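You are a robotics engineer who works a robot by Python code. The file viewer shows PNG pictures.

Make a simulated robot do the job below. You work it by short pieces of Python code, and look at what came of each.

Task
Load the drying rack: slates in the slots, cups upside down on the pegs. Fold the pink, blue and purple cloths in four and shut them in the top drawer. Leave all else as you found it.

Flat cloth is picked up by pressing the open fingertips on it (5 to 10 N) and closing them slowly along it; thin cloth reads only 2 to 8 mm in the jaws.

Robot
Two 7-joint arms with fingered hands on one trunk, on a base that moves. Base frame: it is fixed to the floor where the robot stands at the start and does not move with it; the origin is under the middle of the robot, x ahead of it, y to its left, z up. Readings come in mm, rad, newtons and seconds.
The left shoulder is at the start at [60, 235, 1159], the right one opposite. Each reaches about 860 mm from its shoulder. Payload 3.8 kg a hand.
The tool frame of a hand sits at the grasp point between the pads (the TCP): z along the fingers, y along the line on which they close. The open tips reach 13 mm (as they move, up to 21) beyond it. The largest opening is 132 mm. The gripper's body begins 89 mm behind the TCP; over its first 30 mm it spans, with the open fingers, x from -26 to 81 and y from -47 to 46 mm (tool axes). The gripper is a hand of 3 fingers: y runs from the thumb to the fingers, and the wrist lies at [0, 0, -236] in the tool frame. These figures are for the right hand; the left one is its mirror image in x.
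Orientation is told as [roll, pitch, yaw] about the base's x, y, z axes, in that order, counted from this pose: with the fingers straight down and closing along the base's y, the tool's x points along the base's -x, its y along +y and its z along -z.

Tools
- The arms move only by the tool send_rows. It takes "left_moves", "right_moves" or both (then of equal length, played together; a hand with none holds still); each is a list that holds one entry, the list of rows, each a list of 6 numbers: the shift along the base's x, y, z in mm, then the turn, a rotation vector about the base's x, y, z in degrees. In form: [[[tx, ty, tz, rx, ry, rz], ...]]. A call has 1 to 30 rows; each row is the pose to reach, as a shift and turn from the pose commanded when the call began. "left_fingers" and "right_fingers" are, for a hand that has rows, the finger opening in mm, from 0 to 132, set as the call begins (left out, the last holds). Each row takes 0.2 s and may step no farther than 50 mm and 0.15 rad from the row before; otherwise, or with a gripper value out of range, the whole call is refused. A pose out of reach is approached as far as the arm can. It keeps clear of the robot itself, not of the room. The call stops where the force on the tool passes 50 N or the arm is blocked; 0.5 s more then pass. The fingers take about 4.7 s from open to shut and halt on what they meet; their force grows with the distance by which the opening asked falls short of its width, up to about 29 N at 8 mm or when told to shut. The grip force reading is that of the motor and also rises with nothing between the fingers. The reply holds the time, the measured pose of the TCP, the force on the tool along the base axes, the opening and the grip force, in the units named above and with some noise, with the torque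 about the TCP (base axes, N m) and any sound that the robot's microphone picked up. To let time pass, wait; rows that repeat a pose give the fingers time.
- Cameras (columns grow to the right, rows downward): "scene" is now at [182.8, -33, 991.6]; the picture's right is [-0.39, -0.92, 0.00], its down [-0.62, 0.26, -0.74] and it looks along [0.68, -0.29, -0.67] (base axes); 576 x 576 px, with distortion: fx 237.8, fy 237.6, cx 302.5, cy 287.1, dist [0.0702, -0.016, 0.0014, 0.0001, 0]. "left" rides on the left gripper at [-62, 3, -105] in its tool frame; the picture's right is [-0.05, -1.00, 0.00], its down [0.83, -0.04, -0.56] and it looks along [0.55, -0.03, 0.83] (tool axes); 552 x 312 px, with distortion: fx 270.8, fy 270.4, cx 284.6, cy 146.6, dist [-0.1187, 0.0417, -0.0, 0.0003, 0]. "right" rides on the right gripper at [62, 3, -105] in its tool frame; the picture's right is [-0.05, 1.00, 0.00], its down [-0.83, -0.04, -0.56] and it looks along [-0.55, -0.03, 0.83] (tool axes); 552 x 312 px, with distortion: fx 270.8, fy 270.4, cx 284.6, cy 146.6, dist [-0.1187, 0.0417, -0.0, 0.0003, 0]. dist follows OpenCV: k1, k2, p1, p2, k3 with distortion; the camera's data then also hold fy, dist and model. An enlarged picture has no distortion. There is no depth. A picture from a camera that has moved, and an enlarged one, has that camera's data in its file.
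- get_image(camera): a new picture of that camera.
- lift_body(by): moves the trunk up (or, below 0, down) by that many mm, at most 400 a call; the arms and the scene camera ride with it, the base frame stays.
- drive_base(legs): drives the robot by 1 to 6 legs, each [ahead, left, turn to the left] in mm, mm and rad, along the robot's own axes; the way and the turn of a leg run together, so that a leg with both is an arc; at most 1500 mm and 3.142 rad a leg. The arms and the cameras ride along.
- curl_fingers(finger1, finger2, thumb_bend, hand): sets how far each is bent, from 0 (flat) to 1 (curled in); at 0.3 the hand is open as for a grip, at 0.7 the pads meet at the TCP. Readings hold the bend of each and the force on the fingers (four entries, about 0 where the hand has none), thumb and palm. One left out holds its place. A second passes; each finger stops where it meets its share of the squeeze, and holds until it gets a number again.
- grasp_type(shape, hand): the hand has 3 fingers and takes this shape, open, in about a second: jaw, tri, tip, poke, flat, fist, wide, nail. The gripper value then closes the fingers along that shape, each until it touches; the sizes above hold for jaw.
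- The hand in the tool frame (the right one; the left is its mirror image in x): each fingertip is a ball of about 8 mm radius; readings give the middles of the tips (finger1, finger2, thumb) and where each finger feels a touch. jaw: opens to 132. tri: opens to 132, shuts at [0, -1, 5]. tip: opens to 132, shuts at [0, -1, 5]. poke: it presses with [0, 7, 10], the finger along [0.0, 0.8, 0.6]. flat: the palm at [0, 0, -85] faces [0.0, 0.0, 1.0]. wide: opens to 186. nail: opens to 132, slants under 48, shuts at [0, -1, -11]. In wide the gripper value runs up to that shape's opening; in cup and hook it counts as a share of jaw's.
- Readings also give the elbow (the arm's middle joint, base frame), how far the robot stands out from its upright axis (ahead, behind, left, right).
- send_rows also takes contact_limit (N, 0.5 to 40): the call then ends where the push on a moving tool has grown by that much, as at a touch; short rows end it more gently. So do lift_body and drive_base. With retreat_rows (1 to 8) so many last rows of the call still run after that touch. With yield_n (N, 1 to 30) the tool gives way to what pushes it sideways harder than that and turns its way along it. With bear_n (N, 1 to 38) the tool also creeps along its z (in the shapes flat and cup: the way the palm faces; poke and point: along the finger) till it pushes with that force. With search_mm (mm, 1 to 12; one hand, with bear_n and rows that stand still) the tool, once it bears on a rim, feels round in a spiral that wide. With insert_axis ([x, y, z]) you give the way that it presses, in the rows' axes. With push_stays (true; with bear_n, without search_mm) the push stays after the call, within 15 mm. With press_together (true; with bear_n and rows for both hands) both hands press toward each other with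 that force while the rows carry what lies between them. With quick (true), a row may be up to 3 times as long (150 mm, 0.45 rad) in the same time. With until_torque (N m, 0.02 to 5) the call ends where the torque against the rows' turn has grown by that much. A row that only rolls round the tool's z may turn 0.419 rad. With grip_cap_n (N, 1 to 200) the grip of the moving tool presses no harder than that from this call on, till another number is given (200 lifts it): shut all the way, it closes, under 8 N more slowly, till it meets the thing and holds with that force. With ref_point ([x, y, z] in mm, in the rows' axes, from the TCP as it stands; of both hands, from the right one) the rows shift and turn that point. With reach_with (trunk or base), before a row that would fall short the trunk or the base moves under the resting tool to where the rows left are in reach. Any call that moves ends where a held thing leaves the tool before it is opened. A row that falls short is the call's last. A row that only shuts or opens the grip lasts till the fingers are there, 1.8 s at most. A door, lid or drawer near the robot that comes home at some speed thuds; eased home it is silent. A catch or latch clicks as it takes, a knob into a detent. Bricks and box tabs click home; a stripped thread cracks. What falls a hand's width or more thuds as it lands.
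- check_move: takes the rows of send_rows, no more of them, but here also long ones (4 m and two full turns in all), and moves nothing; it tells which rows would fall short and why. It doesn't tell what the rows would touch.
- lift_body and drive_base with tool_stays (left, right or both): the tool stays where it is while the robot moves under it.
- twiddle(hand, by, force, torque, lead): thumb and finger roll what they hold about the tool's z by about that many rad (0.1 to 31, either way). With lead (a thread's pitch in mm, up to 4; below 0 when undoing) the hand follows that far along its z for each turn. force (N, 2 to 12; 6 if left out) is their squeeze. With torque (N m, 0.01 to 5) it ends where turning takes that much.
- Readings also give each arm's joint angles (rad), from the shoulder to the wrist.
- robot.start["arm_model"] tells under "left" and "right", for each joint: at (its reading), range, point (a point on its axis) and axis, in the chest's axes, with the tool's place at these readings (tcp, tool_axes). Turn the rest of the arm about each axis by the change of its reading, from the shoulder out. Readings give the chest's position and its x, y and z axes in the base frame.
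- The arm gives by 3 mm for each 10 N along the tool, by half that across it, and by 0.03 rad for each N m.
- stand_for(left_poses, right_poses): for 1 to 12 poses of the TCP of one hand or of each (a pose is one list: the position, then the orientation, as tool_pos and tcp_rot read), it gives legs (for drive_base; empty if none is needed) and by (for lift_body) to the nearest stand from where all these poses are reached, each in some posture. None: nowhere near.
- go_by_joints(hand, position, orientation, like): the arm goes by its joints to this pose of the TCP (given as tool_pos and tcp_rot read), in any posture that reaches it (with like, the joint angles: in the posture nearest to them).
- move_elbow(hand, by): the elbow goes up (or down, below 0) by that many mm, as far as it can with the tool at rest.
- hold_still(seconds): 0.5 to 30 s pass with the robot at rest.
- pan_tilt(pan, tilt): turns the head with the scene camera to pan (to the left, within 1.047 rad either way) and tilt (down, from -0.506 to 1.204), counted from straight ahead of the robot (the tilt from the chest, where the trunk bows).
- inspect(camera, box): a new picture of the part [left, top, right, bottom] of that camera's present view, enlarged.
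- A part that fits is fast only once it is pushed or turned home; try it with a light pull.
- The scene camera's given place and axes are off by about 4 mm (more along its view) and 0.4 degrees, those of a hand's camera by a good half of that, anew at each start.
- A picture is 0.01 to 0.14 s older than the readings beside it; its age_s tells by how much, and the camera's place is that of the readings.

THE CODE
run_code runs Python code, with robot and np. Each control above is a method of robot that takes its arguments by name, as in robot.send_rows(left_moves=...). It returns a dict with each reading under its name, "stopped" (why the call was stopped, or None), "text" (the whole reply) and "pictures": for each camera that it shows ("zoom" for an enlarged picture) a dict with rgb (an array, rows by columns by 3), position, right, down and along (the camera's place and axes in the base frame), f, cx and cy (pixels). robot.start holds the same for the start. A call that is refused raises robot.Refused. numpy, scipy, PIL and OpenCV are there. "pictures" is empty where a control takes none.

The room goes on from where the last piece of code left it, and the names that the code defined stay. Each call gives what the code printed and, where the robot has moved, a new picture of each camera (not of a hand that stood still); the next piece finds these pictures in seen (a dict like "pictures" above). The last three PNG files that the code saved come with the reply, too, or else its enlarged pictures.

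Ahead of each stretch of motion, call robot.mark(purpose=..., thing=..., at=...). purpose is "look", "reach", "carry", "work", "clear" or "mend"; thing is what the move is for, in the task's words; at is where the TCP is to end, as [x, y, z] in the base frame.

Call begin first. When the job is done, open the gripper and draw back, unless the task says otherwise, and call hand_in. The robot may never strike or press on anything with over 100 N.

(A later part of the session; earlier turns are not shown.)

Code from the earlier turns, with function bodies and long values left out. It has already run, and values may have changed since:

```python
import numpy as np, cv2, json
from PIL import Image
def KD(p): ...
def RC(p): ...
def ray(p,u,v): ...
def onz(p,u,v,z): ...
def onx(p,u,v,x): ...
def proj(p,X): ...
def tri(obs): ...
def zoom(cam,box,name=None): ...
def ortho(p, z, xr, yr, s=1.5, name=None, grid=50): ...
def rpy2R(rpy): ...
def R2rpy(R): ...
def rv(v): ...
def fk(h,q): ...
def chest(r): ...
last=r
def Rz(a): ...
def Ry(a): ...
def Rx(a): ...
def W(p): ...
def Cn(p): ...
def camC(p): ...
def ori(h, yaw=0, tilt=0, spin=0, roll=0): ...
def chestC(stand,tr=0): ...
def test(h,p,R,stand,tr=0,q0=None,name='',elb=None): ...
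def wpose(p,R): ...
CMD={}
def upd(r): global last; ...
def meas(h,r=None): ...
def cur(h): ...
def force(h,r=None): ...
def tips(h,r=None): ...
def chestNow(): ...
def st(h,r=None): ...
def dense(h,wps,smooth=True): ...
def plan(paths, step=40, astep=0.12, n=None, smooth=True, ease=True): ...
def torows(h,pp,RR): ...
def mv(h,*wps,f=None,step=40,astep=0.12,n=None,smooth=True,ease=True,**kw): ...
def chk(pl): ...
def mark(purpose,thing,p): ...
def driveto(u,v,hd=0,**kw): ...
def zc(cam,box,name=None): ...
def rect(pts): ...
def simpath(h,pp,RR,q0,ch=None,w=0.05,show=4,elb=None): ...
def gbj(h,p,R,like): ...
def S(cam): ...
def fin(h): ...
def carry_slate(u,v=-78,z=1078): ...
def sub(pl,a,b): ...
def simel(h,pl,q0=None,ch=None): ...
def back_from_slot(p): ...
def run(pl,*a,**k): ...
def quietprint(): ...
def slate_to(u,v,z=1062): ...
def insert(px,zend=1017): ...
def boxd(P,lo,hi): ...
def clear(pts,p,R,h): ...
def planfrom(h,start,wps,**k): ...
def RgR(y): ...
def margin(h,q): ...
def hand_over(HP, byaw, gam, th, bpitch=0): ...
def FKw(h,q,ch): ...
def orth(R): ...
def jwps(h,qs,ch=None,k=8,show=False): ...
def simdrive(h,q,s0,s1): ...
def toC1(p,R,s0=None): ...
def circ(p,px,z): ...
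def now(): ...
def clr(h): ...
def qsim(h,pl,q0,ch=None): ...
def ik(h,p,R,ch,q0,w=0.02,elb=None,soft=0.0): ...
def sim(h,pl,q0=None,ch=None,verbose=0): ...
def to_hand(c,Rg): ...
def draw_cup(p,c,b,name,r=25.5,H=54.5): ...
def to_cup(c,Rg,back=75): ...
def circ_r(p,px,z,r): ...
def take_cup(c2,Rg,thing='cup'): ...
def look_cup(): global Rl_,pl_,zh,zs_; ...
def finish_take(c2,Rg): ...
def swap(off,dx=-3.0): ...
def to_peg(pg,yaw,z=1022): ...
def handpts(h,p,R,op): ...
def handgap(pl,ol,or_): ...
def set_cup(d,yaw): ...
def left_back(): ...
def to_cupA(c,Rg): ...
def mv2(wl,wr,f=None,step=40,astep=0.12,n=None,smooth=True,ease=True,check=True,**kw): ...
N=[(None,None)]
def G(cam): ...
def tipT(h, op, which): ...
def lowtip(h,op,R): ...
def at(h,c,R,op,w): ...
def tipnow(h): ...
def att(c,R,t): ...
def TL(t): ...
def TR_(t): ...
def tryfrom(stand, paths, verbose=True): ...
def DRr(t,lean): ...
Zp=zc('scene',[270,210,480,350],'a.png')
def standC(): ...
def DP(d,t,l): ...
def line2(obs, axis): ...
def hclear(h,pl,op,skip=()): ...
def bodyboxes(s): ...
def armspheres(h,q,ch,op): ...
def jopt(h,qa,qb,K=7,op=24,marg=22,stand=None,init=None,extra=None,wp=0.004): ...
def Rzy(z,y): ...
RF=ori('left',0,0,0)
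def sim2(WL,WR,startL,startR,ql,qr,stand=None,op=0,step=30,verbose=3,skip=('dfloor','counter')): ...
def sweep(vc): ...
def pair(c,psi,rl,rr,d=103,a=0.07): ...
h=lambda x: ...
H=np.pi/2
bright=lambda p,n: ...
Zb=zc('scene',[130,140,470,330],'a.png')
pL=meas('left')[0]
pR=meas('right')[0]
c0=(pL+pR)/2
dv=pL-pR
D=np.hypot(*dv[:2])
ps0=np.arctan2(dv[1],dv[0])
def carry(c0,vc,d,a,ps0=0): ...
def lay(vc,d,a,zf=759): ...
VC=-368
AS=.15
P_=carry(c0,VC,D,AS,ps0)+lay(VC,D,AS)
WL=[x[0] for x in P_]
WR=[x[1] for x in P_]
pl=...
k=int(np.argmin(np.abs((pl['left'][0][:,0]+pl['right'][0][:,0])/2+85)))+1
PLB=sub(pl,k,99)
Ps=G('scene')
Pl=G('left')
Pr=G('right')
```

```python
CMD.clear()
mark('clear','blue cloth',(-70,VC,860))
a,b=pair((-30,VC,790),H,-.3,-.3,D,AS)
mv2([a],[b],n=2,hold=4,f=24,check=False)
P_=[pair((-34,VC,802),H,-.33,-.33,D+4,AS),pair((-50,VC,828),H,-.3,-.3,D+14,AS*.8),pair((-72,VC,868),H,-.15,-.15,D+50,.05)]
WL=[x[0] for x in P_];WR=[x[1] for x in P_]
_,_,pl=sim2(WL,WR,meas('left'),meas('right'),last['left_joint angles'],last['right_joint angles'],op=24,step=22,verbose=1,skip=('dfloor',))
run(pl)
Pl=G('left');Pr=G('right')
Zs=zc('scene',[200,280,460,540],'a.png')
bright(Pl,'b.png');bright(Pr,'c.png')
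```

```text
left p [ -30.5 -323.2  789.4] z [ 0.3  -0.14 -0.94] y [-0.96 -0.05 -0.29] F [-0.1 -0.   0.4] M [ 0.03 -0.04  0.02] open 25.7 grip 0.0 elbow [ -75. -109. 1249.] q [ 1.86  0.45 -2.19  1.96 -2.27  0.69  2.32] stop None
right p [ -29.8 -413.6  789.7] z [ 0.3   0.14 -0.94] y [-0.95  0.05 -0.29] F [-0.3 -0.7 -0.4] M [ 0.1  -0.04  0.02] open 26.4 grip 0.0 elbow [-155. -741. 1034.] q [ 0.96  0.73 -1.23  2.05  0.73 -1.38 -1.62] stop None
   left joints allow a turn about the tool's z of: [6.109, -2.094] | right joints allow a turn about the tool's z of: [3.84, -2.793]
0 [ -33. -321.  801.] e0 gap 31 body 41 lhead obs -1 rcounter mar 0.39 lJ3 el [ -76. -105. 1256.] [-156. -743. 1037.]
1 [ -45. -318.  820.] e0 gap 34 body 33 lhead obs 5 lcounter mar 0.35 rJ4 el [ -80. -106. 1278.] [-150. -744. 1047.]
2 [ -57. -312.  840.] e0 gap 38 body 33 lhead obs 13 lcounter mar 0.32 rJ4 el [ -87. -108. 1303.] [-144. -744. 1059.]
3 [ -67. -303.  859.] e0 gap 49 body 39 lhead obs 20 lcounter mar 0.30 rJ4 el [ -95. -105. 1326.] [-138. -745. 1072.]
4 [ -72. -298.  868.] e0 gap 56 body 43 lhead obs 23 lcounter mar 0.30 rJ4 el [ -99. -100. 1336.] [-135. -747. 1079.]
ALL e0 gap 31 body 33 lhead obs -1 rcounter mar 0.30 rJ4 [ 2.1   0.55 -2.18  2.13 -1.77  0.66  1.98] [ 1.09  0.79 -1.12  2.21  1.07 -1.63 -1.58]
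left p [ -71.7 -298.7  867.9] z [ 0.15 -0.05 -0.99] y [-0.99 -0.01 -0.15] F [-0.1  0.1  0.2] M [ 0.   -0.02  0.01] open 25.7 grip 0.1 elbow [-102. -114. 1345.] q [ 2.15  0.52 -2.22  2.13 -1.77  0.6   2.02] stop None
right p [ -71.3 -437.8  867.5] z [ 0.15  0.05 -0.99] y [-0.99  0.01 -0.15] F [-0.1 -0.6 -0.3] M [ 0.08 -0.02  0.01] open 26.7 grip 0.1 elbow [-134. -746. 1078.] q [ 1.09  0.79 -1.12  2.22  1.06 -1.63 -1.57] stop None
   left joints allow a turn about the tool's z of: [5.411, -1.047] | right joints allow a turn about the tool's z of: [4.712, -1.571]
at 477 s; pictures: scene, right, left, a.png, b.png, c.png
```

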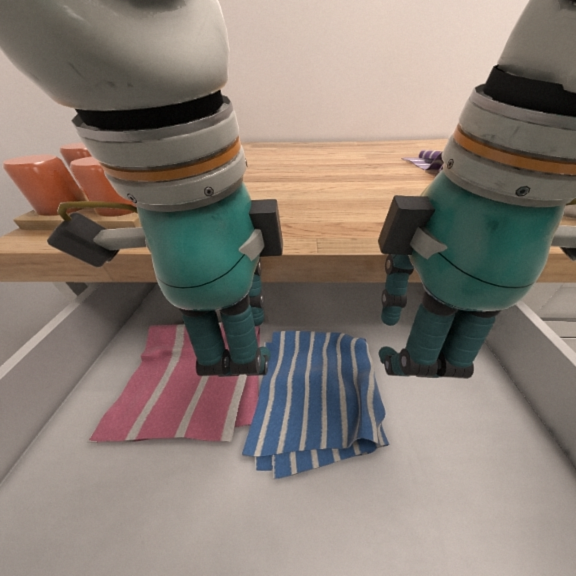

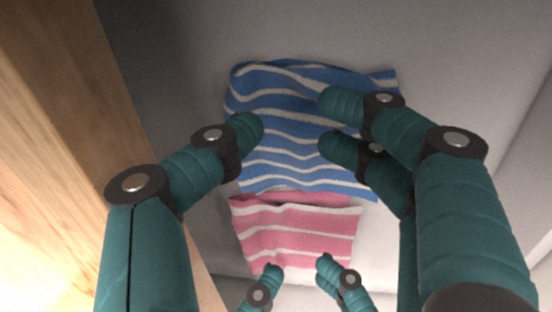

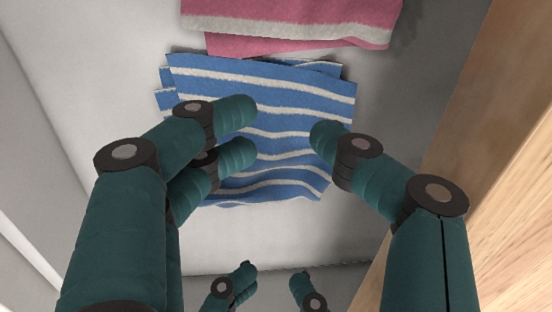

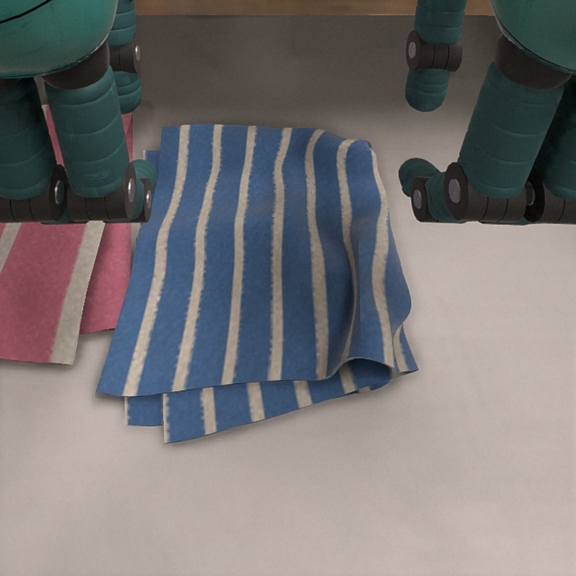

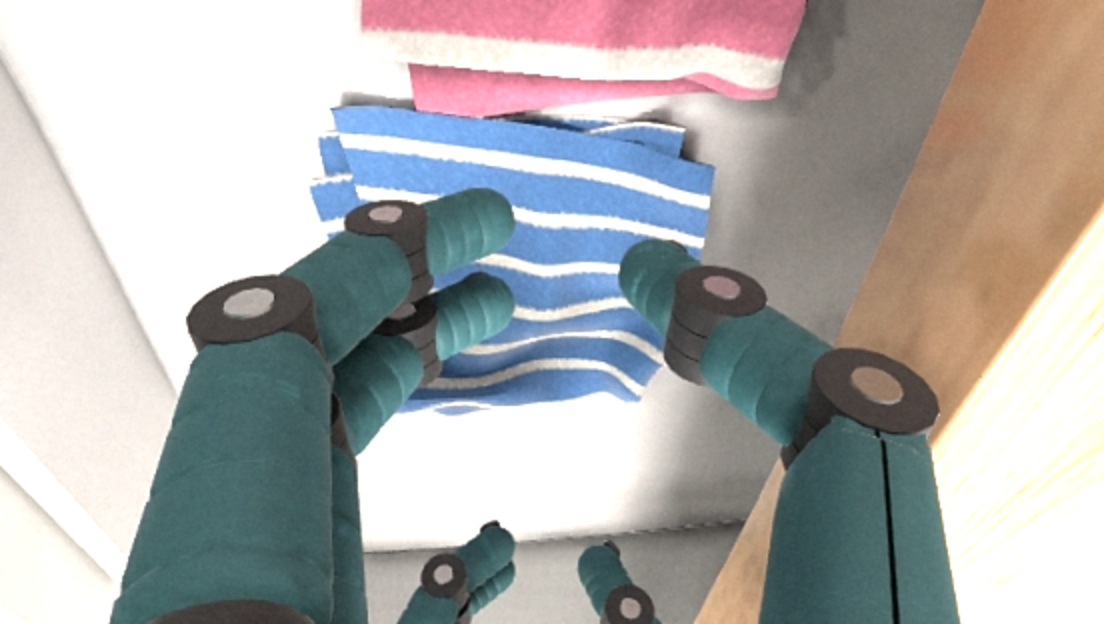

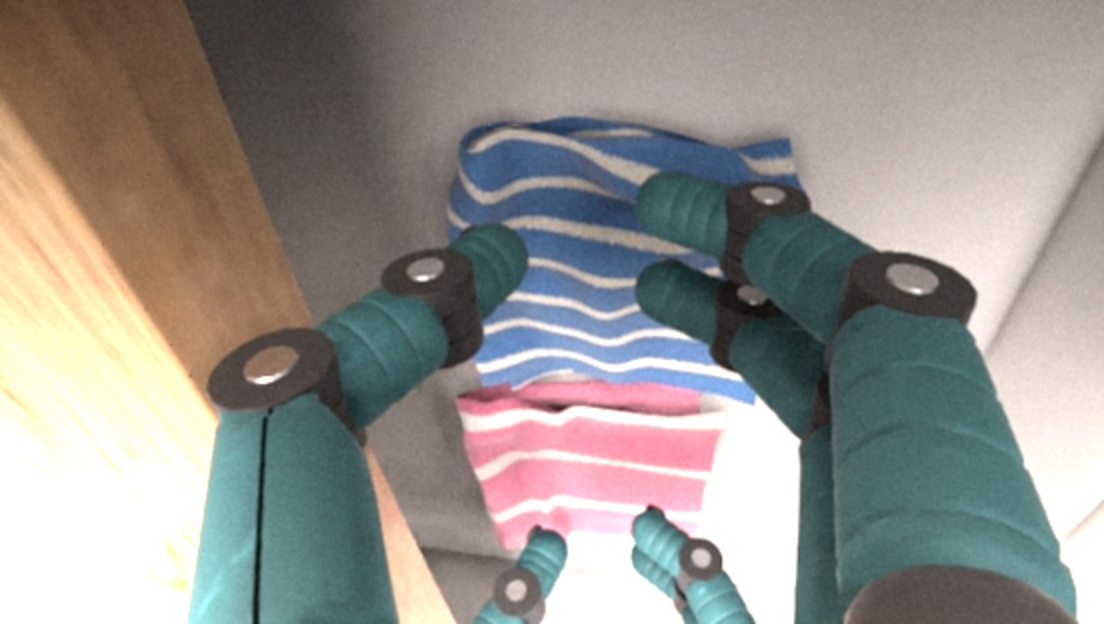

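```python
Zr=zc('right',[215,50,415,160],'b.png');Zl=zc('left',[140,40,370,215],'c.png')
ortho(Zs,762,(-200,20),(-480,-260),3.5,'a.png',grid=20)
print('right corner',tri([(Zs,417,370),(Pr,h(790),h(139))]))
print('left top corner',tri([(Zs,96,392),(Pl,h(332),h(108))]))
print('3rd corner',tri([(Zs,164,442),(Pl,h(310),h(183))]))
print('fold left',tri([(Zs,163,127),(Pl,h(714),h(167))]))
for z in (770,780,790): print(z,onz(Zs,360,358,z).round(0),proj(Pr,onz(Zs,360,358,z)).round(0)*2,proj(Pl,onz(Zs,360,358,z)).round(0)*2)
```

```text
right corner (array([-135.69, -432.72,  777.08]), [0.9, 0.9])
left top corner (array([-142.64, -290.14,  777.77]), [3.0, 3.0])
3rd corner (array([-158.17, -321.32,  769.62]), [3.4, 3.4])
fold left (array([  -8.6 , -305.99,  795.09]), [1.6, 1.6])
770 [-128. -409.  770.] [754. 192.] [408. 346.]
780 [-131. -406.  780.] [766. 210.] [398. 356.]
790 [-134. -404.  790.] [778. 228.] [388. 368.]
at 477 s; pictures: b.png, c.png, a.png
```

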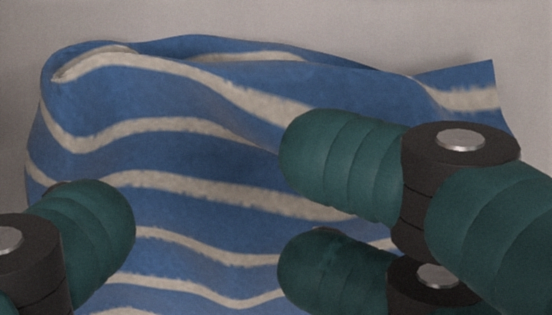

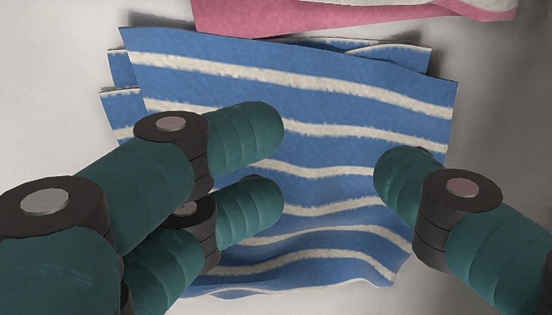

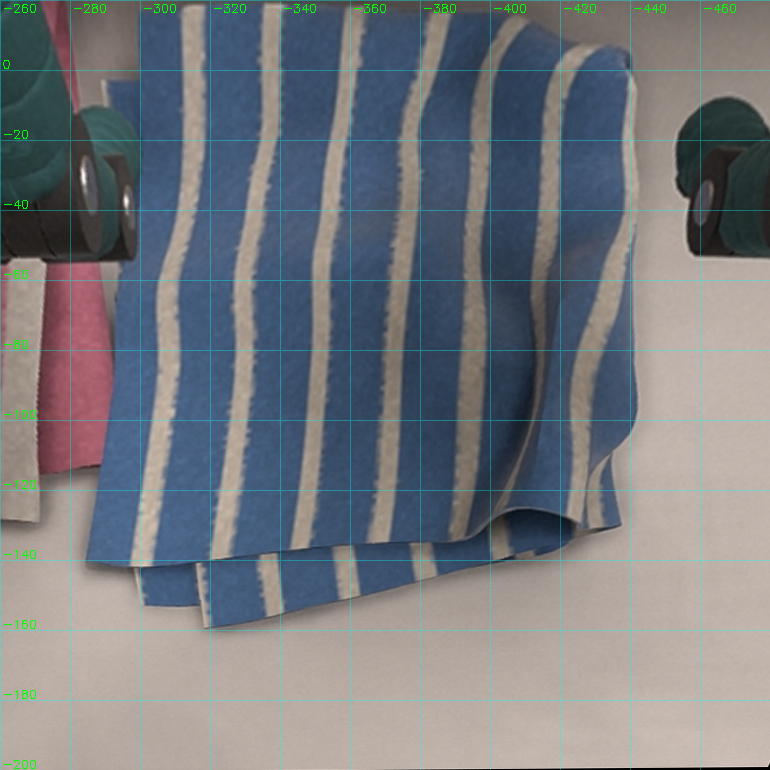

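```python
CMD.clear()
def hl(p,a,t=0): return (np.array(p,float),pair((0,0,0),H,-t,-t,0,a)[0][1])
def hr(p,a,t=0): return (np.array(p,float),pair((0,0,0),H,-t,-t,0,a)[1][1])
WL=[hl((-84,-275,850),.08,.1),hl((-80,-275,825),.1,.05),hl((-68,-300,802),.08,.03),hl((-64,-319,790),.03,0)]
WR=[hr((-84,-398,840),.05,.1),hr((-74,-380,803),.05,.03),hr((-66,-402,796),.03,0),hr((-64,-426,788),.03,0)]
_,_,pl=sim2(WL,WR,meas('left'),meas('right'),last['left_joint angles'],last['right_joint angles'],op=56,step=14,verbose=2,skip=('dfloor',))
t=chk(pl);assert 'every row' in t
mark('work','blue cloth',(-64,-426,780))
run(pl,{'left':56,'right':56},quiet=True)
mv2(N,N,n=1,hold=6,check=False,bear_n=4)
Zs=zc('scene',[200,280,460,540],'a.png')
Pl=G('left');Pr=G('right');bright(Pl,'b.png');bright(Pr,'c.png')
```

```text
0 [ -74. -294.  866.] e0 gap 54 body 41 lhead obs 10 rcounter mar 0.31 rJ4 el [-102. -110. 1344.] [-133. -740. 1075.]
2 [ -82. -279.  858.] e0 gap 49 body 39 rhead obs 15 lcounter mar 0.31 lJ3 el [-100.  -94. 1338.] [-127. -719. 1063.]
4 [ -84. -275.  846.] e0 gap 39 body 45 lhead obs 15 rcounter mar 0.29 lJ3 el [ -97.  -87. 1328.] [-125. -703. 1053.]
6 [ -81. -275.  831.] e0 gap 30 body 55 lhead obs 9 rcounter mar 0.29 lJ3 el [ -91.  -84. 1313.] [-126. -690. 1041.]
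8 [ -75. -283.  814.] e0 gap 24 body 65 lhead obs 5 lcounter mar 0.30 lJ3 el [ -85.  -93. 1296.] [-126. -691. 1041.]
10 [ -67. -304.  799.] e0 gap 18 body 75 lhead obs 9 lcounter mar 0.33 lJ3 el [ -80. -114. 1277.] [-131. -705. 1043.]
12 [ -64. -319.  790.] e0 gap 18 body 80 lhead obs 10 lcounter mar 0.37 lJ3 el [ -77. -130. 1263.] [-139. -722. 1044.]
ALL e0 gap 18 body 39 rhead obs 5 lcounter mar 0.29 lJ3 [ 1.92  0.4  -2.19  1.83 -1.5   0.61  1.66] [ 1.02  0.68 -1.2   1.93  1.08 -1.52 -1.74]
every row is in reach
left fingertips at the last pose, as now bent (base frame): [[343.0, -147.0, 785.0], [339.0, -171.0, 786.0], [382.0, -165.0, 786.0]]
right fingertips at the last pose, as now bent (base frame): [[323.0, -277.0, 783.0], [327.0, -253.0, 784.0], [367.0, -271.0, 784.0]]
   left joints allow a turn about the tool's z of: [4.538, -1.92] | right joints allow a turn about the tool's z of: [5.061, -1.396]
left p [ -63.3 -318.7  781.3] z [-0.   -0.03 -1.  ] y [-1. -0.  0.] F [-0.3 -0.2  0.8] M [ 0.04 -0.05  0.01] open 56.1 grip 0.0 elbow [ -74. -115. 1242.] q [ 1.84  0.43 -2.13  1.8  -1.56  0.68  1.66] stop None
right p [ -62.9 -425.5  779.2] z [-0.    0.03 -1.  ] y [-1. -0.  0.] F [-0.  -0.4  1. ] M [ 0.08  0.01 -0.01] open 56.4 grip 0.0 elbow [-140. -722. 1042.] q [ 1.02  0.68 -1.22  1.91  1.08 -1.5  -1.75] stop None
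   left joints allow a turn about the tool's z of: [4.538, -1.92] | right joints allow a turn about the tool's z of: [5.236, -1.396]
at 482 s; pictures: scene, right, left, a.png, b.png, c.png
```

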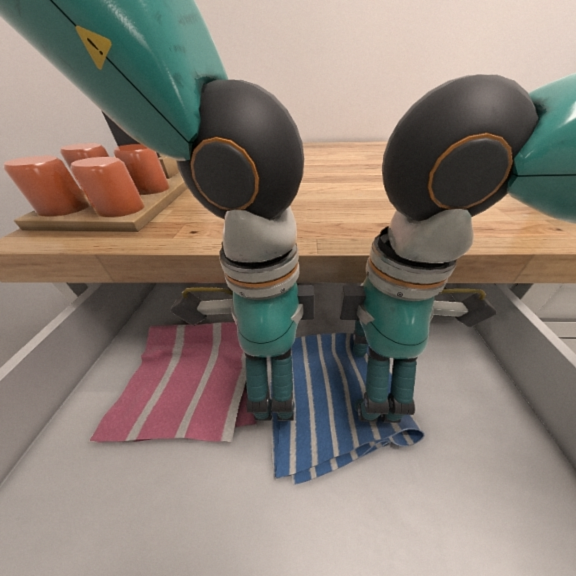

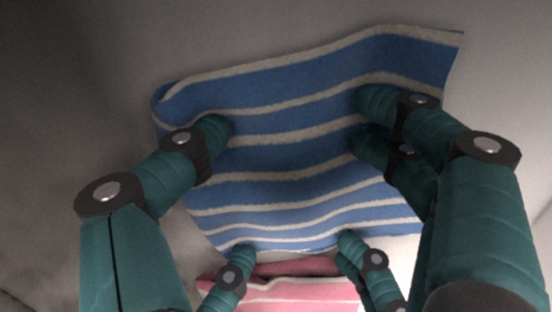

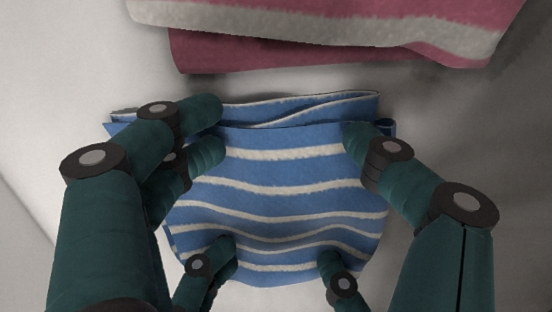

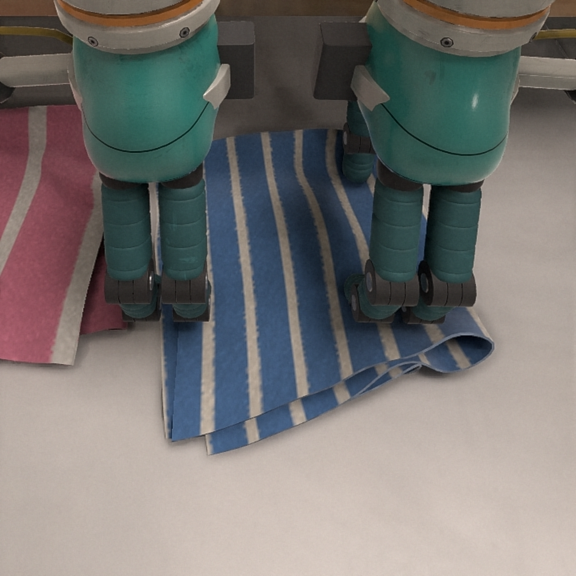

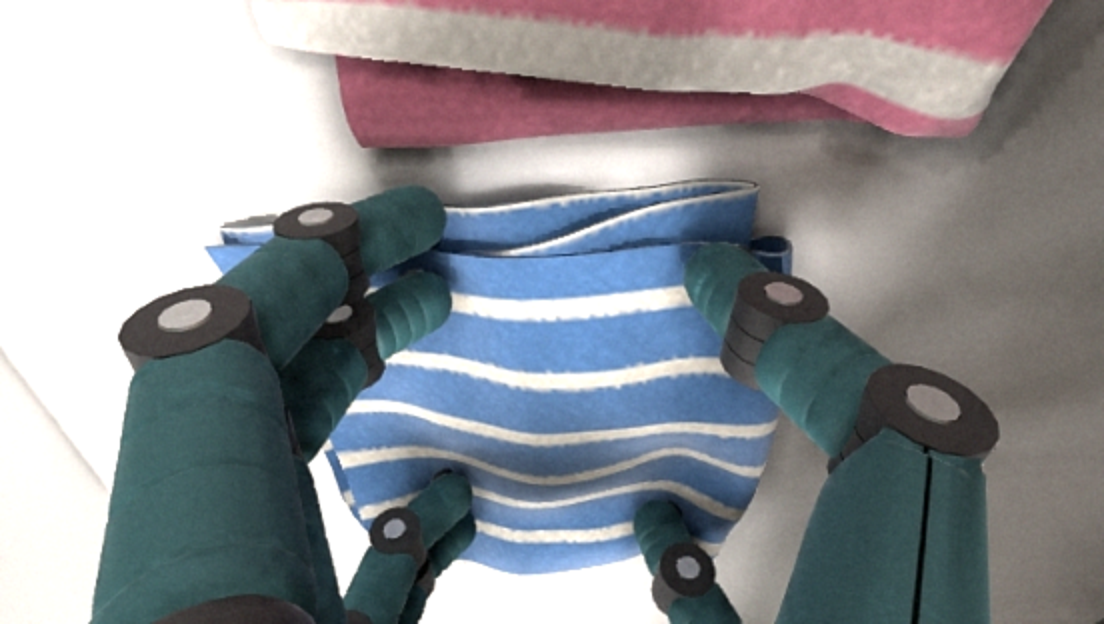

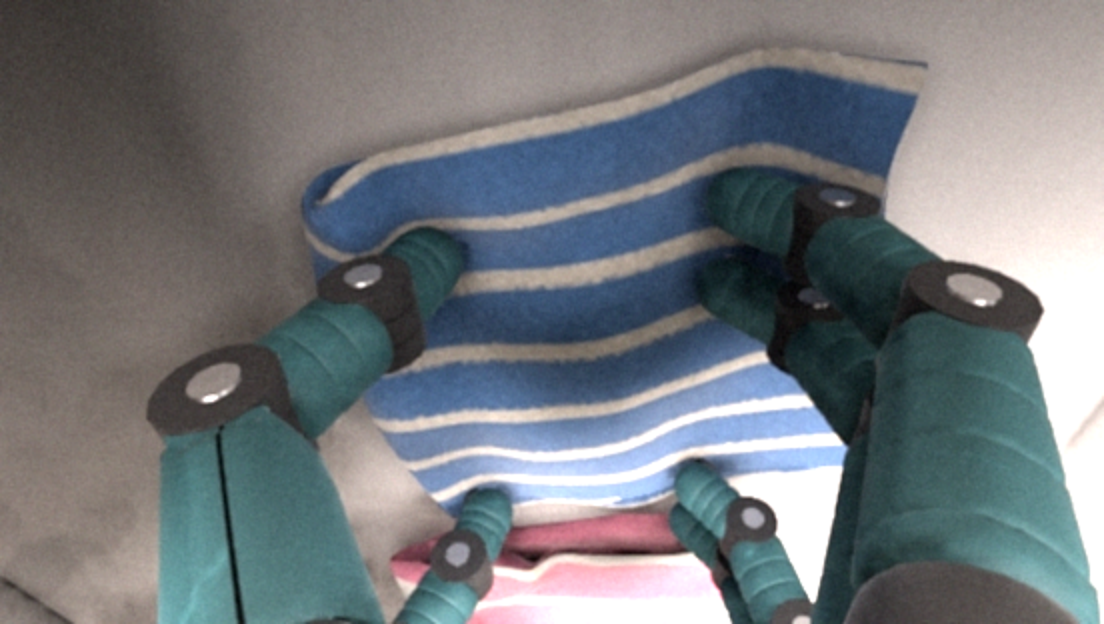

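```python
mark('carry','blue cloth',(-63,-407,778))
mv2(N,N,n=1,hold=2,check=False,bear_n=4,quiet=True)
pL,RL_=meas('left');pR,RR_=meas('right')
mv2([(pL+[0,19,0],RL_)],[(pR+[0,19,0],RR_)],n=4,check=False,bear_n=4)
CMD.clear();pL,RL_=meas('left');pR,RR_=meas('right')
mark('clear','blue cloth',(-85,-430,880))
WL=[(pL+[0,0,18],RL_),hl((-80,-292,825),.03,.08),hl((-88,-280,890),0,.08)]
WR=[(pR+[0,0,18],RR_),hr((-80,-412,825),.03,.08),hr((-88,-440,890),0,.08)]
_,_,pl=sim2(WL,WR,meas('left'),meas('right'),last['left_joint angles'],last['right_joint angles'],op=56,step=22,verbose=0,skip=('dfloor',))
run(pl)
Zs=zc('scene',[200,280,460,540],'a.png')
Pl=G('left');Pr=G('right');bright(Pl,'b.png');bright(Pr,'c.png')
```

```text
left joints allow a turn about the tool's z of: [4.538, -1.92] | right joints allow a turn about the tool's z of: [5.236, -1.396]
left p [ -63.1 -300.4  778.5] z [-0.   -0.03 -1.  ] y [-1. -0.  0.] F [-0.3 -0.9  2.3] M [ 0.05 -0.11  0.  ] open 56.4 grip 0.0 elbow [ -75. -101. 1244.] q [ 1.83  0.47 -2.16  1.84 -1.6   0.66  1.66] stop None
right p [ -63.4 -406.7  777.8] z [-0.    0.03 -1.  ] y [-1. -0.  0.] F [ 0.1 -1.2  3.4] M [0.01 0.05 0.01] open 55.8 grip 0.1 elbow [-134. -703. 1038.] q [ 1.03  0.62 -1.23  1.87  1.07 -1.51 -1.73] stop None
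   left joints allow a turn about the tool's z of: [4.538, -1.222] | right joints allow a turn about the tool's z of: [5.236, -1.396]
ALL e0 gap 17 body 44 lhead obs 2 lcounter mar 0.30 rJ6 [ 2.09  0.65 -2.1   2.16 -1.59  0.77  1.81] [ 1.14  0.77 -1.1   2.22  1.21 -1.71 -1.55]
left p [ -90.  -280.1  889.3] z [ 0.08  0.   -1.  ] y [-1.    0.   -0.08] F [-0.2 -0.   0.1] M [ 0.03 -0.05  0.01] open 55.8 grip 0.0 elbow [-104.  -76. 1344.] q [ 2.11  0.64 -2.12  2.17 -1.59  0.75  1.81] stop None
right p [ -89.  -439.8  888.6] z [ 0.08  0.   -1.  ] y [-1.    0.   -0.08] F [ 0.2 -0.4 -0.2] M [0.06 0.03 0.  ] open 56.1 grip 0.0 elbow [-123. -737. 1092.] q [ 1.15  0.78 -1.1   2.22  1.21 -1.71 -1.54] stop None
   left joints allow a turn about the tool's z of: [4.712, -1.222] | right joints allow a turn about the tool's z of: [4.712, -1.571]
at 486 s; pictures: scene, right, left, a.png, b.png, c.png
```

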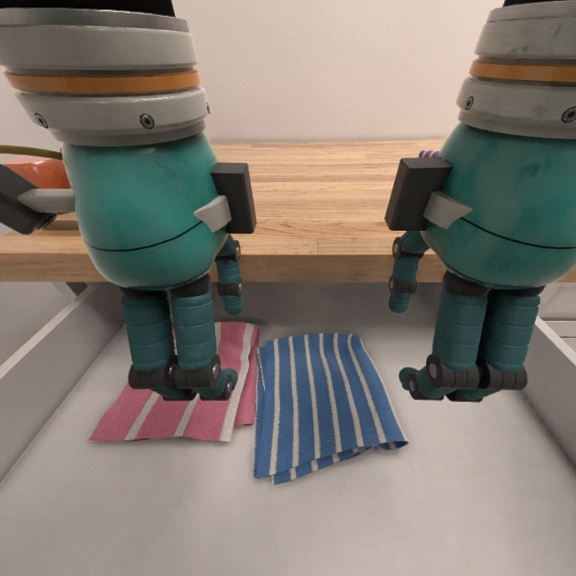

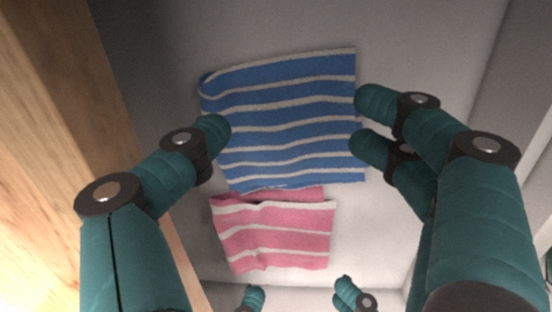

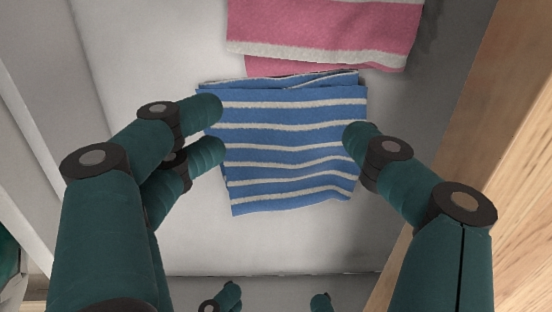

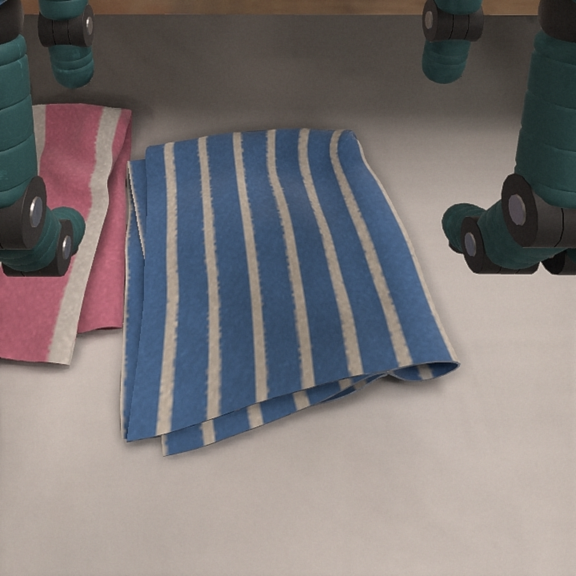

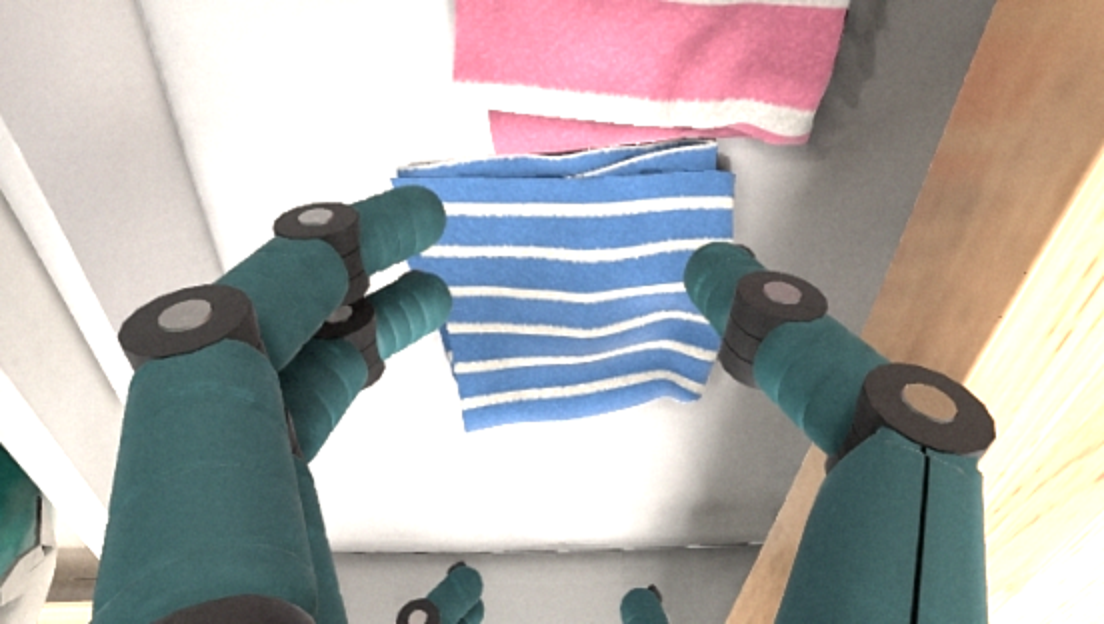

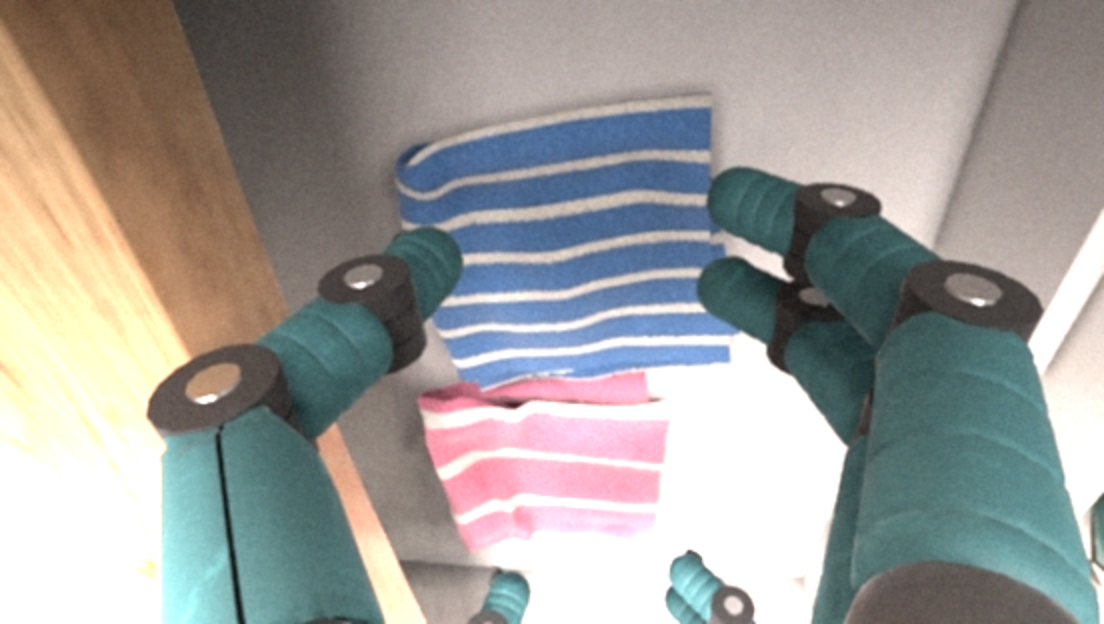

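```python
CMD.clear()
for yaw,tilt,spin,p in [(-0.4,0.8,-0.2,(245,-590,1050)),(-0.5,0.75,0.0,(245,-595,1050)),(-0.3,0.85,-0.4,(250,-585,1050))]:
    WR=[(np.array([-70,-455,965.]),TR_(.12)),(np.array([70,-520,1030.]),ori('right',yaw*.4,.4,-.95)),(np.array(p,float),ori('right',yaw,tilt,spin))]
    WL=[(np.array([-72,-275,965.]),TL(.12)),(np.array([0,-280,1005.]),ori('left',-.1,.25,1.1)),(np.array([70,-300,1020.]),ori('left',-.25,.45,.6))]
    print(yaw,tilt,spin)
    ql,qr,pl=sim2(WL,WR,meas('left'),meas('right'),last['left_joint angles'],last['right_joint angles'],op=56,step=38,verbose=5,skip=('dfloor',))
```

```text
-0.4 0.8 -0.2
0 [ -87. -279.  910.] e0 gap 68 body 42 lhead obs 32 rcounter mar 0.27 rJ4 el [-112.  -69. 1357.] [-120. -739. 1106.]
5 [ -31. -277.  995.] e0 gap 109 body 83 lhead obs 69 lcounter mar 0.30 rJ6 el [-141.  -36. 1393.] [-124. -769. 1201.]
10 [  33. -287. 1014.] e0 gap 148 body 118 lhead obs 71 lcounter mar 0.30 rJ7 el [-138.  -34. 1387.] [-123. -766. 1223.]
14 [  70. -300. 1020.] e0 gap 159 body 130 lhead obs 41 rbottle mar 0.03 rJ7 el [-133.  -36. 1380.] [-113. -737. 1270.]
ALL e0 gap 68 body 38 lhead obs 32 rcounter mar 0.03 rJ7 [ 2.21  0.81 -1.99  1.93 -1.61  0.83  0.37] [ 1.75  0.97 -1.59  1.56  0.99 -1.24 -2.97]
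-0.5 0.75 0.0
0 [ -87. -279.  909.] e0 gap 68 body 42 lhead obs 32 rcounter mar 0.27 rJ4 el [-112.  -69. 1357.] [-120. -739. 1106.]
5 [ -30. -277.  995.] e0 gap 107 body 83 lhead obs 70 lcounter mar 0.29 rJ6 el [-141.  -36. 1393.] [-123. -767. 1202.]
10 [  30. -285. 1013.] e0 gap 145 body 118 lhead obs 70 lcounter mar 0.31 rJ7 el [-138.  -34. 1387.] [-119. -760. 1226.]
15 [  70. -300. 1020.] e0 gap 161 body 130 lhead obs 40 rbottletop mar 0.02 rJ7 el [-133.  -36. 1380.] [-123. -626. 1385.]
ALL e0 gap 68 body 38 lhead obs 32 rcounter mar 0.02 rJ7 [ 2.21  0.81 -1.99  1.93 -1.61  0.83  0.37] [ 2.27  0.68 -2.49  1.46  1.56 -0.75 -2.98]
-0.3 0.85 -0.4
0 [ -87. -279.  909.] e0 gap 68 body 42 lhead obs 32 rcounter mar 0.27 rJ4 el [-112.  -69. 1357.] [-120. -739. 1106.]
5 [ -31. -277.  994.] e0 gap 110 body 82 lhead obs 69 lcounter mar 0.30 rJ6 el [-141.  -36. 1393.] [-125. -771. 1199.]
10 [  32. -286. 1014.] e0 gap 152 body 117 lhead obs 71 lcounter mar 0.35 rJ7 el [-138.  -34. 1387.] [-128. -774. 1218.]
14 [  70. -300. 1020.] e0 gap 160 body 130 lhead obs 41 rbottle mar 0.15 rJ7 el [-133.  -36. 1380.] [-117. -754. 1244.]
ALL e0 gap 68 body 38 lhead obs 32 rcounter mar 0.15 rJ7 [ 2.21  0.81 -1.99  1.93 -1.61  0.83  0.37] [ 1.63  1.   -1.44  1.6   0.86 -1.23 -2.86]
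at 486 s; pictures: none, as the robot has not moved
```

```python
print(tri([(Zb,0,0)]*0+[(Zl_old,489,139),(Zp,38,270)]) if 'Zl_old' in globals() else '')
Zq=zc('scene',[395,125,560,200],'a.png')
tb=tipT('right',12,'b')
for stand in [None,np.array([-395,-349,0.01])]:
  for yaw,tilt,spin in [(0.0,1.15,0.0),(0.0,1.0,0.0),(-0.1,1.05,-0.1)]:
    Rf=ori('right',yaw,tilt,spin)
    WR=[(np.array([-70,-455,965.]),TR_(.12)),(np.array([90,-510,1020.]),ori('right',0,.5,-.95)),att((300,-560,1000),ori('right',yaw,tilt-.1,spin-.2),tb),att((400,-586,924),Rf,tb),att((360,-480,924),ori('right',.15,tilt-.1,0),tb),att((305,-330,924),ori('right',.35,.8,-.2),tb)]
    s=standC() if stand is None else stand;ch=chestNow() if stand is None else chestC(stand);d=np.r_[(s-standC())[:2],0]
    pl=planfrom('right',(meas('right')[0]+d,meas('right')[1]),WR)
    print(s.round(0),yaw,tilt,spin,end=' ');sim('right',pl,None,ch)
```

```text
[-417. -349.    0.] 0.0 1.15 0.0 right rows 29 err 15.8 clear 15 counter @20 min margin 0.02 J3 maxstep 0.41 end [ 2.    0.19 -2.55  1.01  1.41 -0.14 -2.98] [ -85. -497. 1264.]
[-417. -349.    0.] 0.0 1.0 0.0 right rows 29 err 15.8 clear 28 counter @20 min margin 0.02 J3 maxstep 0.25 end [ 2.    0.19 -2.55  1.01  1.41 -0.14 -2.98] [ -85. -497. 1264.]
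[-417. -349.    0.] -0.1 1.05 -0.1 right rows 28 err 15.8 clear 25 counter @19 min margin 0.02 J3 maxstep 0.29 end [ 2.    0.19 -2.55  1.01  1.41 -0.14 -2.98] [ -85. -497. 1264.]
[-395. -349.    0.] 0.0 1.15 0.0 right rows 29 err 5.2 clear 15 counter @20 min margin 0.02 J3 maxstep 0.41 end [ 2.06  0.2  -2.55  1.08  1.43 -0.15 -2.98] [ -66. -495. 1278.]
[-395. -349.    0.] 0.0 1.0 0.0 right rows 29 err 5.2 clear 28 counter @20 min margin 0.02 J3 maxstep 0.23 end [ 2.06  0.2  -2.55  1.08  1.43 -0.15 -2.98] [ -66. -495. 1278.]
[-395. -349.    0.] -0.1 1.05 -0.1 right rows 27 err 5.2 clear 25 counter @18 min margin 0.02 J3 maxstep 0.25 end [ 2.06  0.2  -2.55  1.08  1.43 -0.15 -2.98] [ -66. -495. 1278.]
at 486 s; pictures: a.png
```

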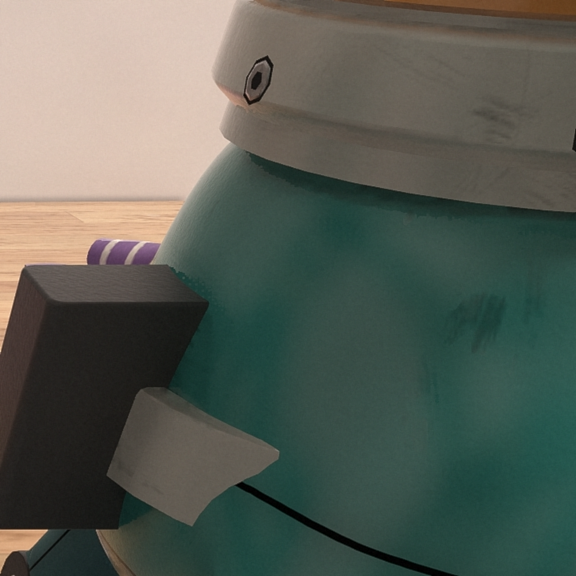

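```python
CMD.clear()
Rf=ori('right',0.0,1.0,-0.05)
for endR,midR in [(ori('right',.2,.72,-.5),ori('right',.05,.85,-.3)),(ori('right',.1,.72,-.45),ori('right',0,.85,-.25))]:
    WR=[(np.array([-70,-455,965.]),TR_(.12)),(np.array([90,-510,1020.]),ori('right',0,.5,-.95)),att((320,-570,995),ori('right',0,.92,-.25),tb),att((400,-586,924),Rf,tb),att((360,-490,924),midR,tb),att((300,-350,924),endR,tb)]
    pl=plan({'right':WR});sim('right',pl,verbose=2)
    for R in (Rf,midR,endR): print('tip/knuckle lowest',[round(float(-(R@np.array(x))[2]+r),1) for x,r in (((-12,14,5),8),((-12,30,-10),12),((12,14,5),8),((0,-15,4),8))])
```

```text
   0 [ 1.19  0.8  -1.07  2.24  1.26 -1.72 -1.53] [-120. -740. 1107.] 88 counter e0
   2 [ 1.32  0.89 -1.02  2.25  1.4  -1.74 -1.58] [-115. -751. 1158.] 126 counter e0
   4 [ 1.39  0.95 -1.03  2.22  1.36 -1.72 -1.83] [-119. -762. 1186.] 137 counter e0
   6 [ 1.42  1.01 -1.04  2.15  1.27 -1.65 -2.13] [-127. -774. 1199.] 141 bottle e0
   8 [ 1.41  1.05 -1.07  2.05  1.16 -1.53 -2.44] [-135. -784. 1203.] 111 bottletop e0
   10 [ 1.43  1.04 -1.13  1.92  1.04 -1.42 -2.7 ] [-132. -780. 1202.] 103 bottletop e0
   12 [ 1.52  1.02 -1.31  1.73  0.96 -1.2  -2.9 ] [-124. -768. 1220.] 78 bottletop e0
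   14 [ 1.75  0.96 -1.73  1.51  0.98 -0.84 -2.98] [-111. -735. 1266.] 54 bottletop e0
   16 [ 1.91  0.78 -2.17  1.24  1.01 -0.46 -2.95] [ -92. -677. 1290.] 44 bottletop e0
   18 [ 1.77  0.46 -2.55  0.74  1.22 -0.14 -2.98] [ -68. -604. 1215.] 39 counter e5
   20 [ 1.8   0.42 -2.55  0.79  1.32 -0.17 -2.98] [ -67. -589. 1221.] 35 counter e11
   22 [ 1.9   0.34 -2.55  0.9   1.56 -0.24 -2.98] [ -71. -553. 1248.] 43 counter e12
   24 [ 1.93  0.31 -2.39  0.96  1.57 -0.35 -2.98] [ -74. -537. 1255.] 48 counter e14
   26 [ 1.93  0.28 -2.27  0.97  1.57 -0.44 -2.98] [ -76. -525. 1253.] 51 counter e16
right rows 27 err 15.9 clear 30 counter @19 min margin 0.02 J3 maxstep 0.27 end [ 1.93  0.28 -2.27  0.97  1.57 -0.44 -2.98] [ -76. -525. 1253.]
tip/knuckle lowest [21.4, 17.9, 1.2, 9.5]
tip/knuckle lowest [23.0, 20.7, 5.8, 7.3]
tip/knuckle lowest [23.1, 20.9, 9.2, 6.3]
   0 [ 1.19  0.8  -1.07  2.24  1.26 -1.72 -1.53] [-120. -740. 1107.] 88 counter e0
   2 [ 1.32  0.89 -1.02  2.25  1.4  -1.74 -1.58] [-115. -751. 1158.] 126 counter e0
   4 [ 1.39  0.95 -1.03  2.22  1.36 -1.72 -1.83] [-119. -762. 1186.] 137 counter e0
   6 [ 1.42  1.01 -1.04  2.15  1.27 -1.65 -2.13] [-127. -774. 1199.] 141 bottle e0
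   8 [ 1.41  1.05 -1.07  2.05  1.16 -1.53 -2.44] [-135. -784. 1203.] 111 bottletop e0
   10 [ 1.43  1.04 -1.13  1.92  1.04 -1.42 -2.7 ] [-132. -780. 1202.] 103 bottletop e0
   12 [ 1.52  1.02 -1.31  1.73  0.96 -1.2  -2.9 ] [-124. -768. 1220.] 78 bottletop e0
   14 [ 1.75  0.96 -1.73  1.51  0.98 -0.84 -2.98] [-111. -736. 1265.] 54 bottletop e0
   16 [ 1.91  0.78 -2.17  1.24  1.01 -0.46 -2.95] [ -93. -677. 1290.] 44 bottletop e0
   18 [ 1.77  0.46 -2.55  0.74  1.22 -0.14 -2.98] [ -68. -604. 1215.] 39 counter e5
   20 [ 1.8   0.42 -2.55  0.78  1.32 -0.19 -2.98] [ -67. -587. 1220.] 35 counter e11
   22 [ 1.9   0.32 -2.55  0.89  1.56 -0.29 -2.98] [ -72. -546. 1245.] 43 counter e12
   24 [ 1.92  0.29 -2.37  0.92  1.57 -0.43 -2.98] [ -75. -530. 1250.] 48 counter e13
   26 [ 1.91  0.25 -2.24  0.91  1.57 -0.53 -2.98] [ -77. -516. 1246.] 51 counter e13
right rows 27 err 13.5 clear 30 counter @19 min margin 0.02 J3 maxstep 0.27 end [ 1.91  0.25 -2.24  0.91  1.57 -0.53 -2.98] [ -77. -516. 1246.]
tip/knuckle lowest [21.4, 17.9, 1.2, 9.5]
tip/knuckle lowest [22.6, 19.7, 5.2, 7.9]
tip/knuckle lowest [22.9, 20.2, 8.6, 6.7]
at 486 s; pictures: none, as the robot has not moved
```

```python
for yaw,tilt,spin in [(-0.25,1.05,-0.1),(-0.35,1.1,-0.1),(-0.2,1.1,-0.15)]:
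    Rf=ori('right',yaw,tilt,spin);midR=ori('right',yaw+.1,.9,-.3);endR=ori('right',0,.8,-.4)
    WR=[(np.array([-70,-455,965.]),TR_(.12)),(np.array([90,-510,1020.]),ori('right',yaw/2,.5,-.95)),att((320,-570,995),ori('right',yaw,.95,-.3),tb),att((400,-586,924),Rf,tb),att((355,-490,924),midR,tb),att((290,-360,924),endR,tb)]
    pl=plan({'right':WR});print(yaw,tilt,spin);sim('right',pl,verbose=3)
    print([[round(float(-(R@np.array(x))[2]+r),1) for x,r in (((-12,14,5),8),((-12,30,-10),12))] for R in (Rf,midR,endR)])
```

```text
-0.25 1.05 -0.1
   0 [ 1.19  0.8  -1.07  2.24  1.26 -1.72 -1.53] [-120. -740. 1108.] 88 counter e0
   3 [ 1.38  0.92 -1.04  2.24  1.38 -1.73 -1.69] [-115. -755. 1178.] 134 counter e0
   6 [ 1.45  1.   -1.08  2.1   1.23 -1.65 -2.15] [-125. -770. 1205.] 133 bottletop e0
   9 [ 1.48  0.99 -1.18  1.87  1.   -1.49 -2.55] [-120. -763. 1208.] 104 bottletop e0
   12 [ 1.57  0.88 -1.4   1.5   0.83 -1.21 -2.84] [-100. -727. 1216.] 67 bottletop e0
   15 [ 1.69  0.64 -1.84  0.98  0.86 -0.76 -2.95] [ -74. -651. 1218.] 60 bottletop e0
   18 [ 1.75  0.32 -2.55  0.61  1.49 -0.39 -2.98] [ -68. -561. 1193.] 31 counter e3
   21 [ 1.86  0.31 -2.31  0.87  1.38 -0.54 -2.85] [ -71. -542. 1233.] 41 counter e0
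   24 [ 1.93  0.23 -2.27  0.95  1.44 -0.58 -2.81] [ -79. -510. 1250.] 46 counter e0
right rows 25 err 4.5 clear 26 counter @17 min margin 0.02 J7 maxstep 0.45 end [ 1.93  0.23 -2.27  0.95  1.44 -0.58 -2.81] [ -79. -510. 1250.]
[[22.1, 20.0], [23.3, 21.7], [23.3, 21.3]]
-0.35 1.1 -0.1
   0 [ 1.19  0.8  -1.07  2.24  1.26 -1.72 -1.53] [-120. -740. 1107.] 88 counter e0
   3 [ 1.38  0.92 -1.04  2.24  1.38 -1.74 -1.68] [-115. -754. 1179.] 134 counter e0
   6 [ 1.46  1.   -1.09  2.08  1.21 -1.65 -2.13] [-123. -767. 1207.] 131 bottletop e0
   9 [ 1.5   0.96 -1.21  1.82  0.99 -1.52 -2.51] [-114. -753. 1210.] 101 bottletop e0
   12 [ 1.58  0.83 -1.4   1.44  0.81 -1.27 -2.8 ] [ -93. -712. 1213.] 69 bottletop e0
   15 [ 1.65  0.57 -1.78  0.88  0.82 -0.85 -2.93] [ -70. -631. 1200.] 72 counter e0
   18 [ 1.71  0.25 -2.55  0.5   1.55 -0.5  -2.98] [ -70. -545. 1176.] 29 counter e2
   21 [ 1.85  0.28 -2.3   0.82  1.42 -0.6  -2.85] [ -72. -533. 1227.] 41 counter e0
   24 [ 1.93  0.23 -2.27  0.95  1.44 -0.58 -2.81] [ -79. -510. 1250.] 46 counter e0
right rows 25 err 4.4 clear 22 counter @17 min margin 0.02 J3 maxstep 0.48 end [ 1.93  0.23 -2.27  0.95  1.44 -0.58 -2.81] [ -79. -510. 1250.]
[[22.2, 20.8], [23.3, 21.7], [23.3, 21.3]]
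-0.2 1.1 -0.15
   0 [ 1.19  0.8  -1.07  2.24  1.26 -1.72 -1.53] [-120. -740. 1108.] 88 counter e0
   3 [ 1.38  0.92 -1.03  2.24  1.38 -1.73 -1.69] [-116. -755. 1177.] 134 counter e0
   6 [ 1.44  1.01 -1.07  2.11  1.23 -1.65 -2.15] [-125. -771. 1204.] 134 bottletop e0
   9 [ 1.46  1.   -1.17  1.89  1.01 -1.48 -2.56] [-123. -767. 1207.] 106 bottletop e0
   12 [ 1.57  0.91 -1.4   1.53  0.84 -1.18 -2.86] [-104. -734. 1218.] 66 bottletop e0
   15 [ 1.69  0.68 -1.85  1.04  0.81 -0.72 -2.91] [ -77. -663. 1223.] 53 bottletop e0
   18 [ 1.68  0.42 -2.2   0.66  1.09 -0.45 -2.94] [ -67. -592. 1185.] 28 counter e0
   21 [ 1.85  0.34 -2.28  0.89  1.34 -0.53 -2.86] [ -70. -550. 1234.] 41 counter e0
   24 [ 1.93  0.23 -2.26  0.95  1.44 -0.59 -2.81] [ -79. -511. 1249.] 46 counter e0
right rows 25 err 0.0 clear 22 counter @17 min margin 0.07 J7 maxstep 0.30 end [ 1.93  0.23 -2.26  0.95  1.44 -0.59 -2.81] [ -79. -511. 1249.]
[[22.7, 22.0], [23.3, 21.7], [23.3, 21.3]]
at 486 s; pictures: none, as the robot has not moved
```

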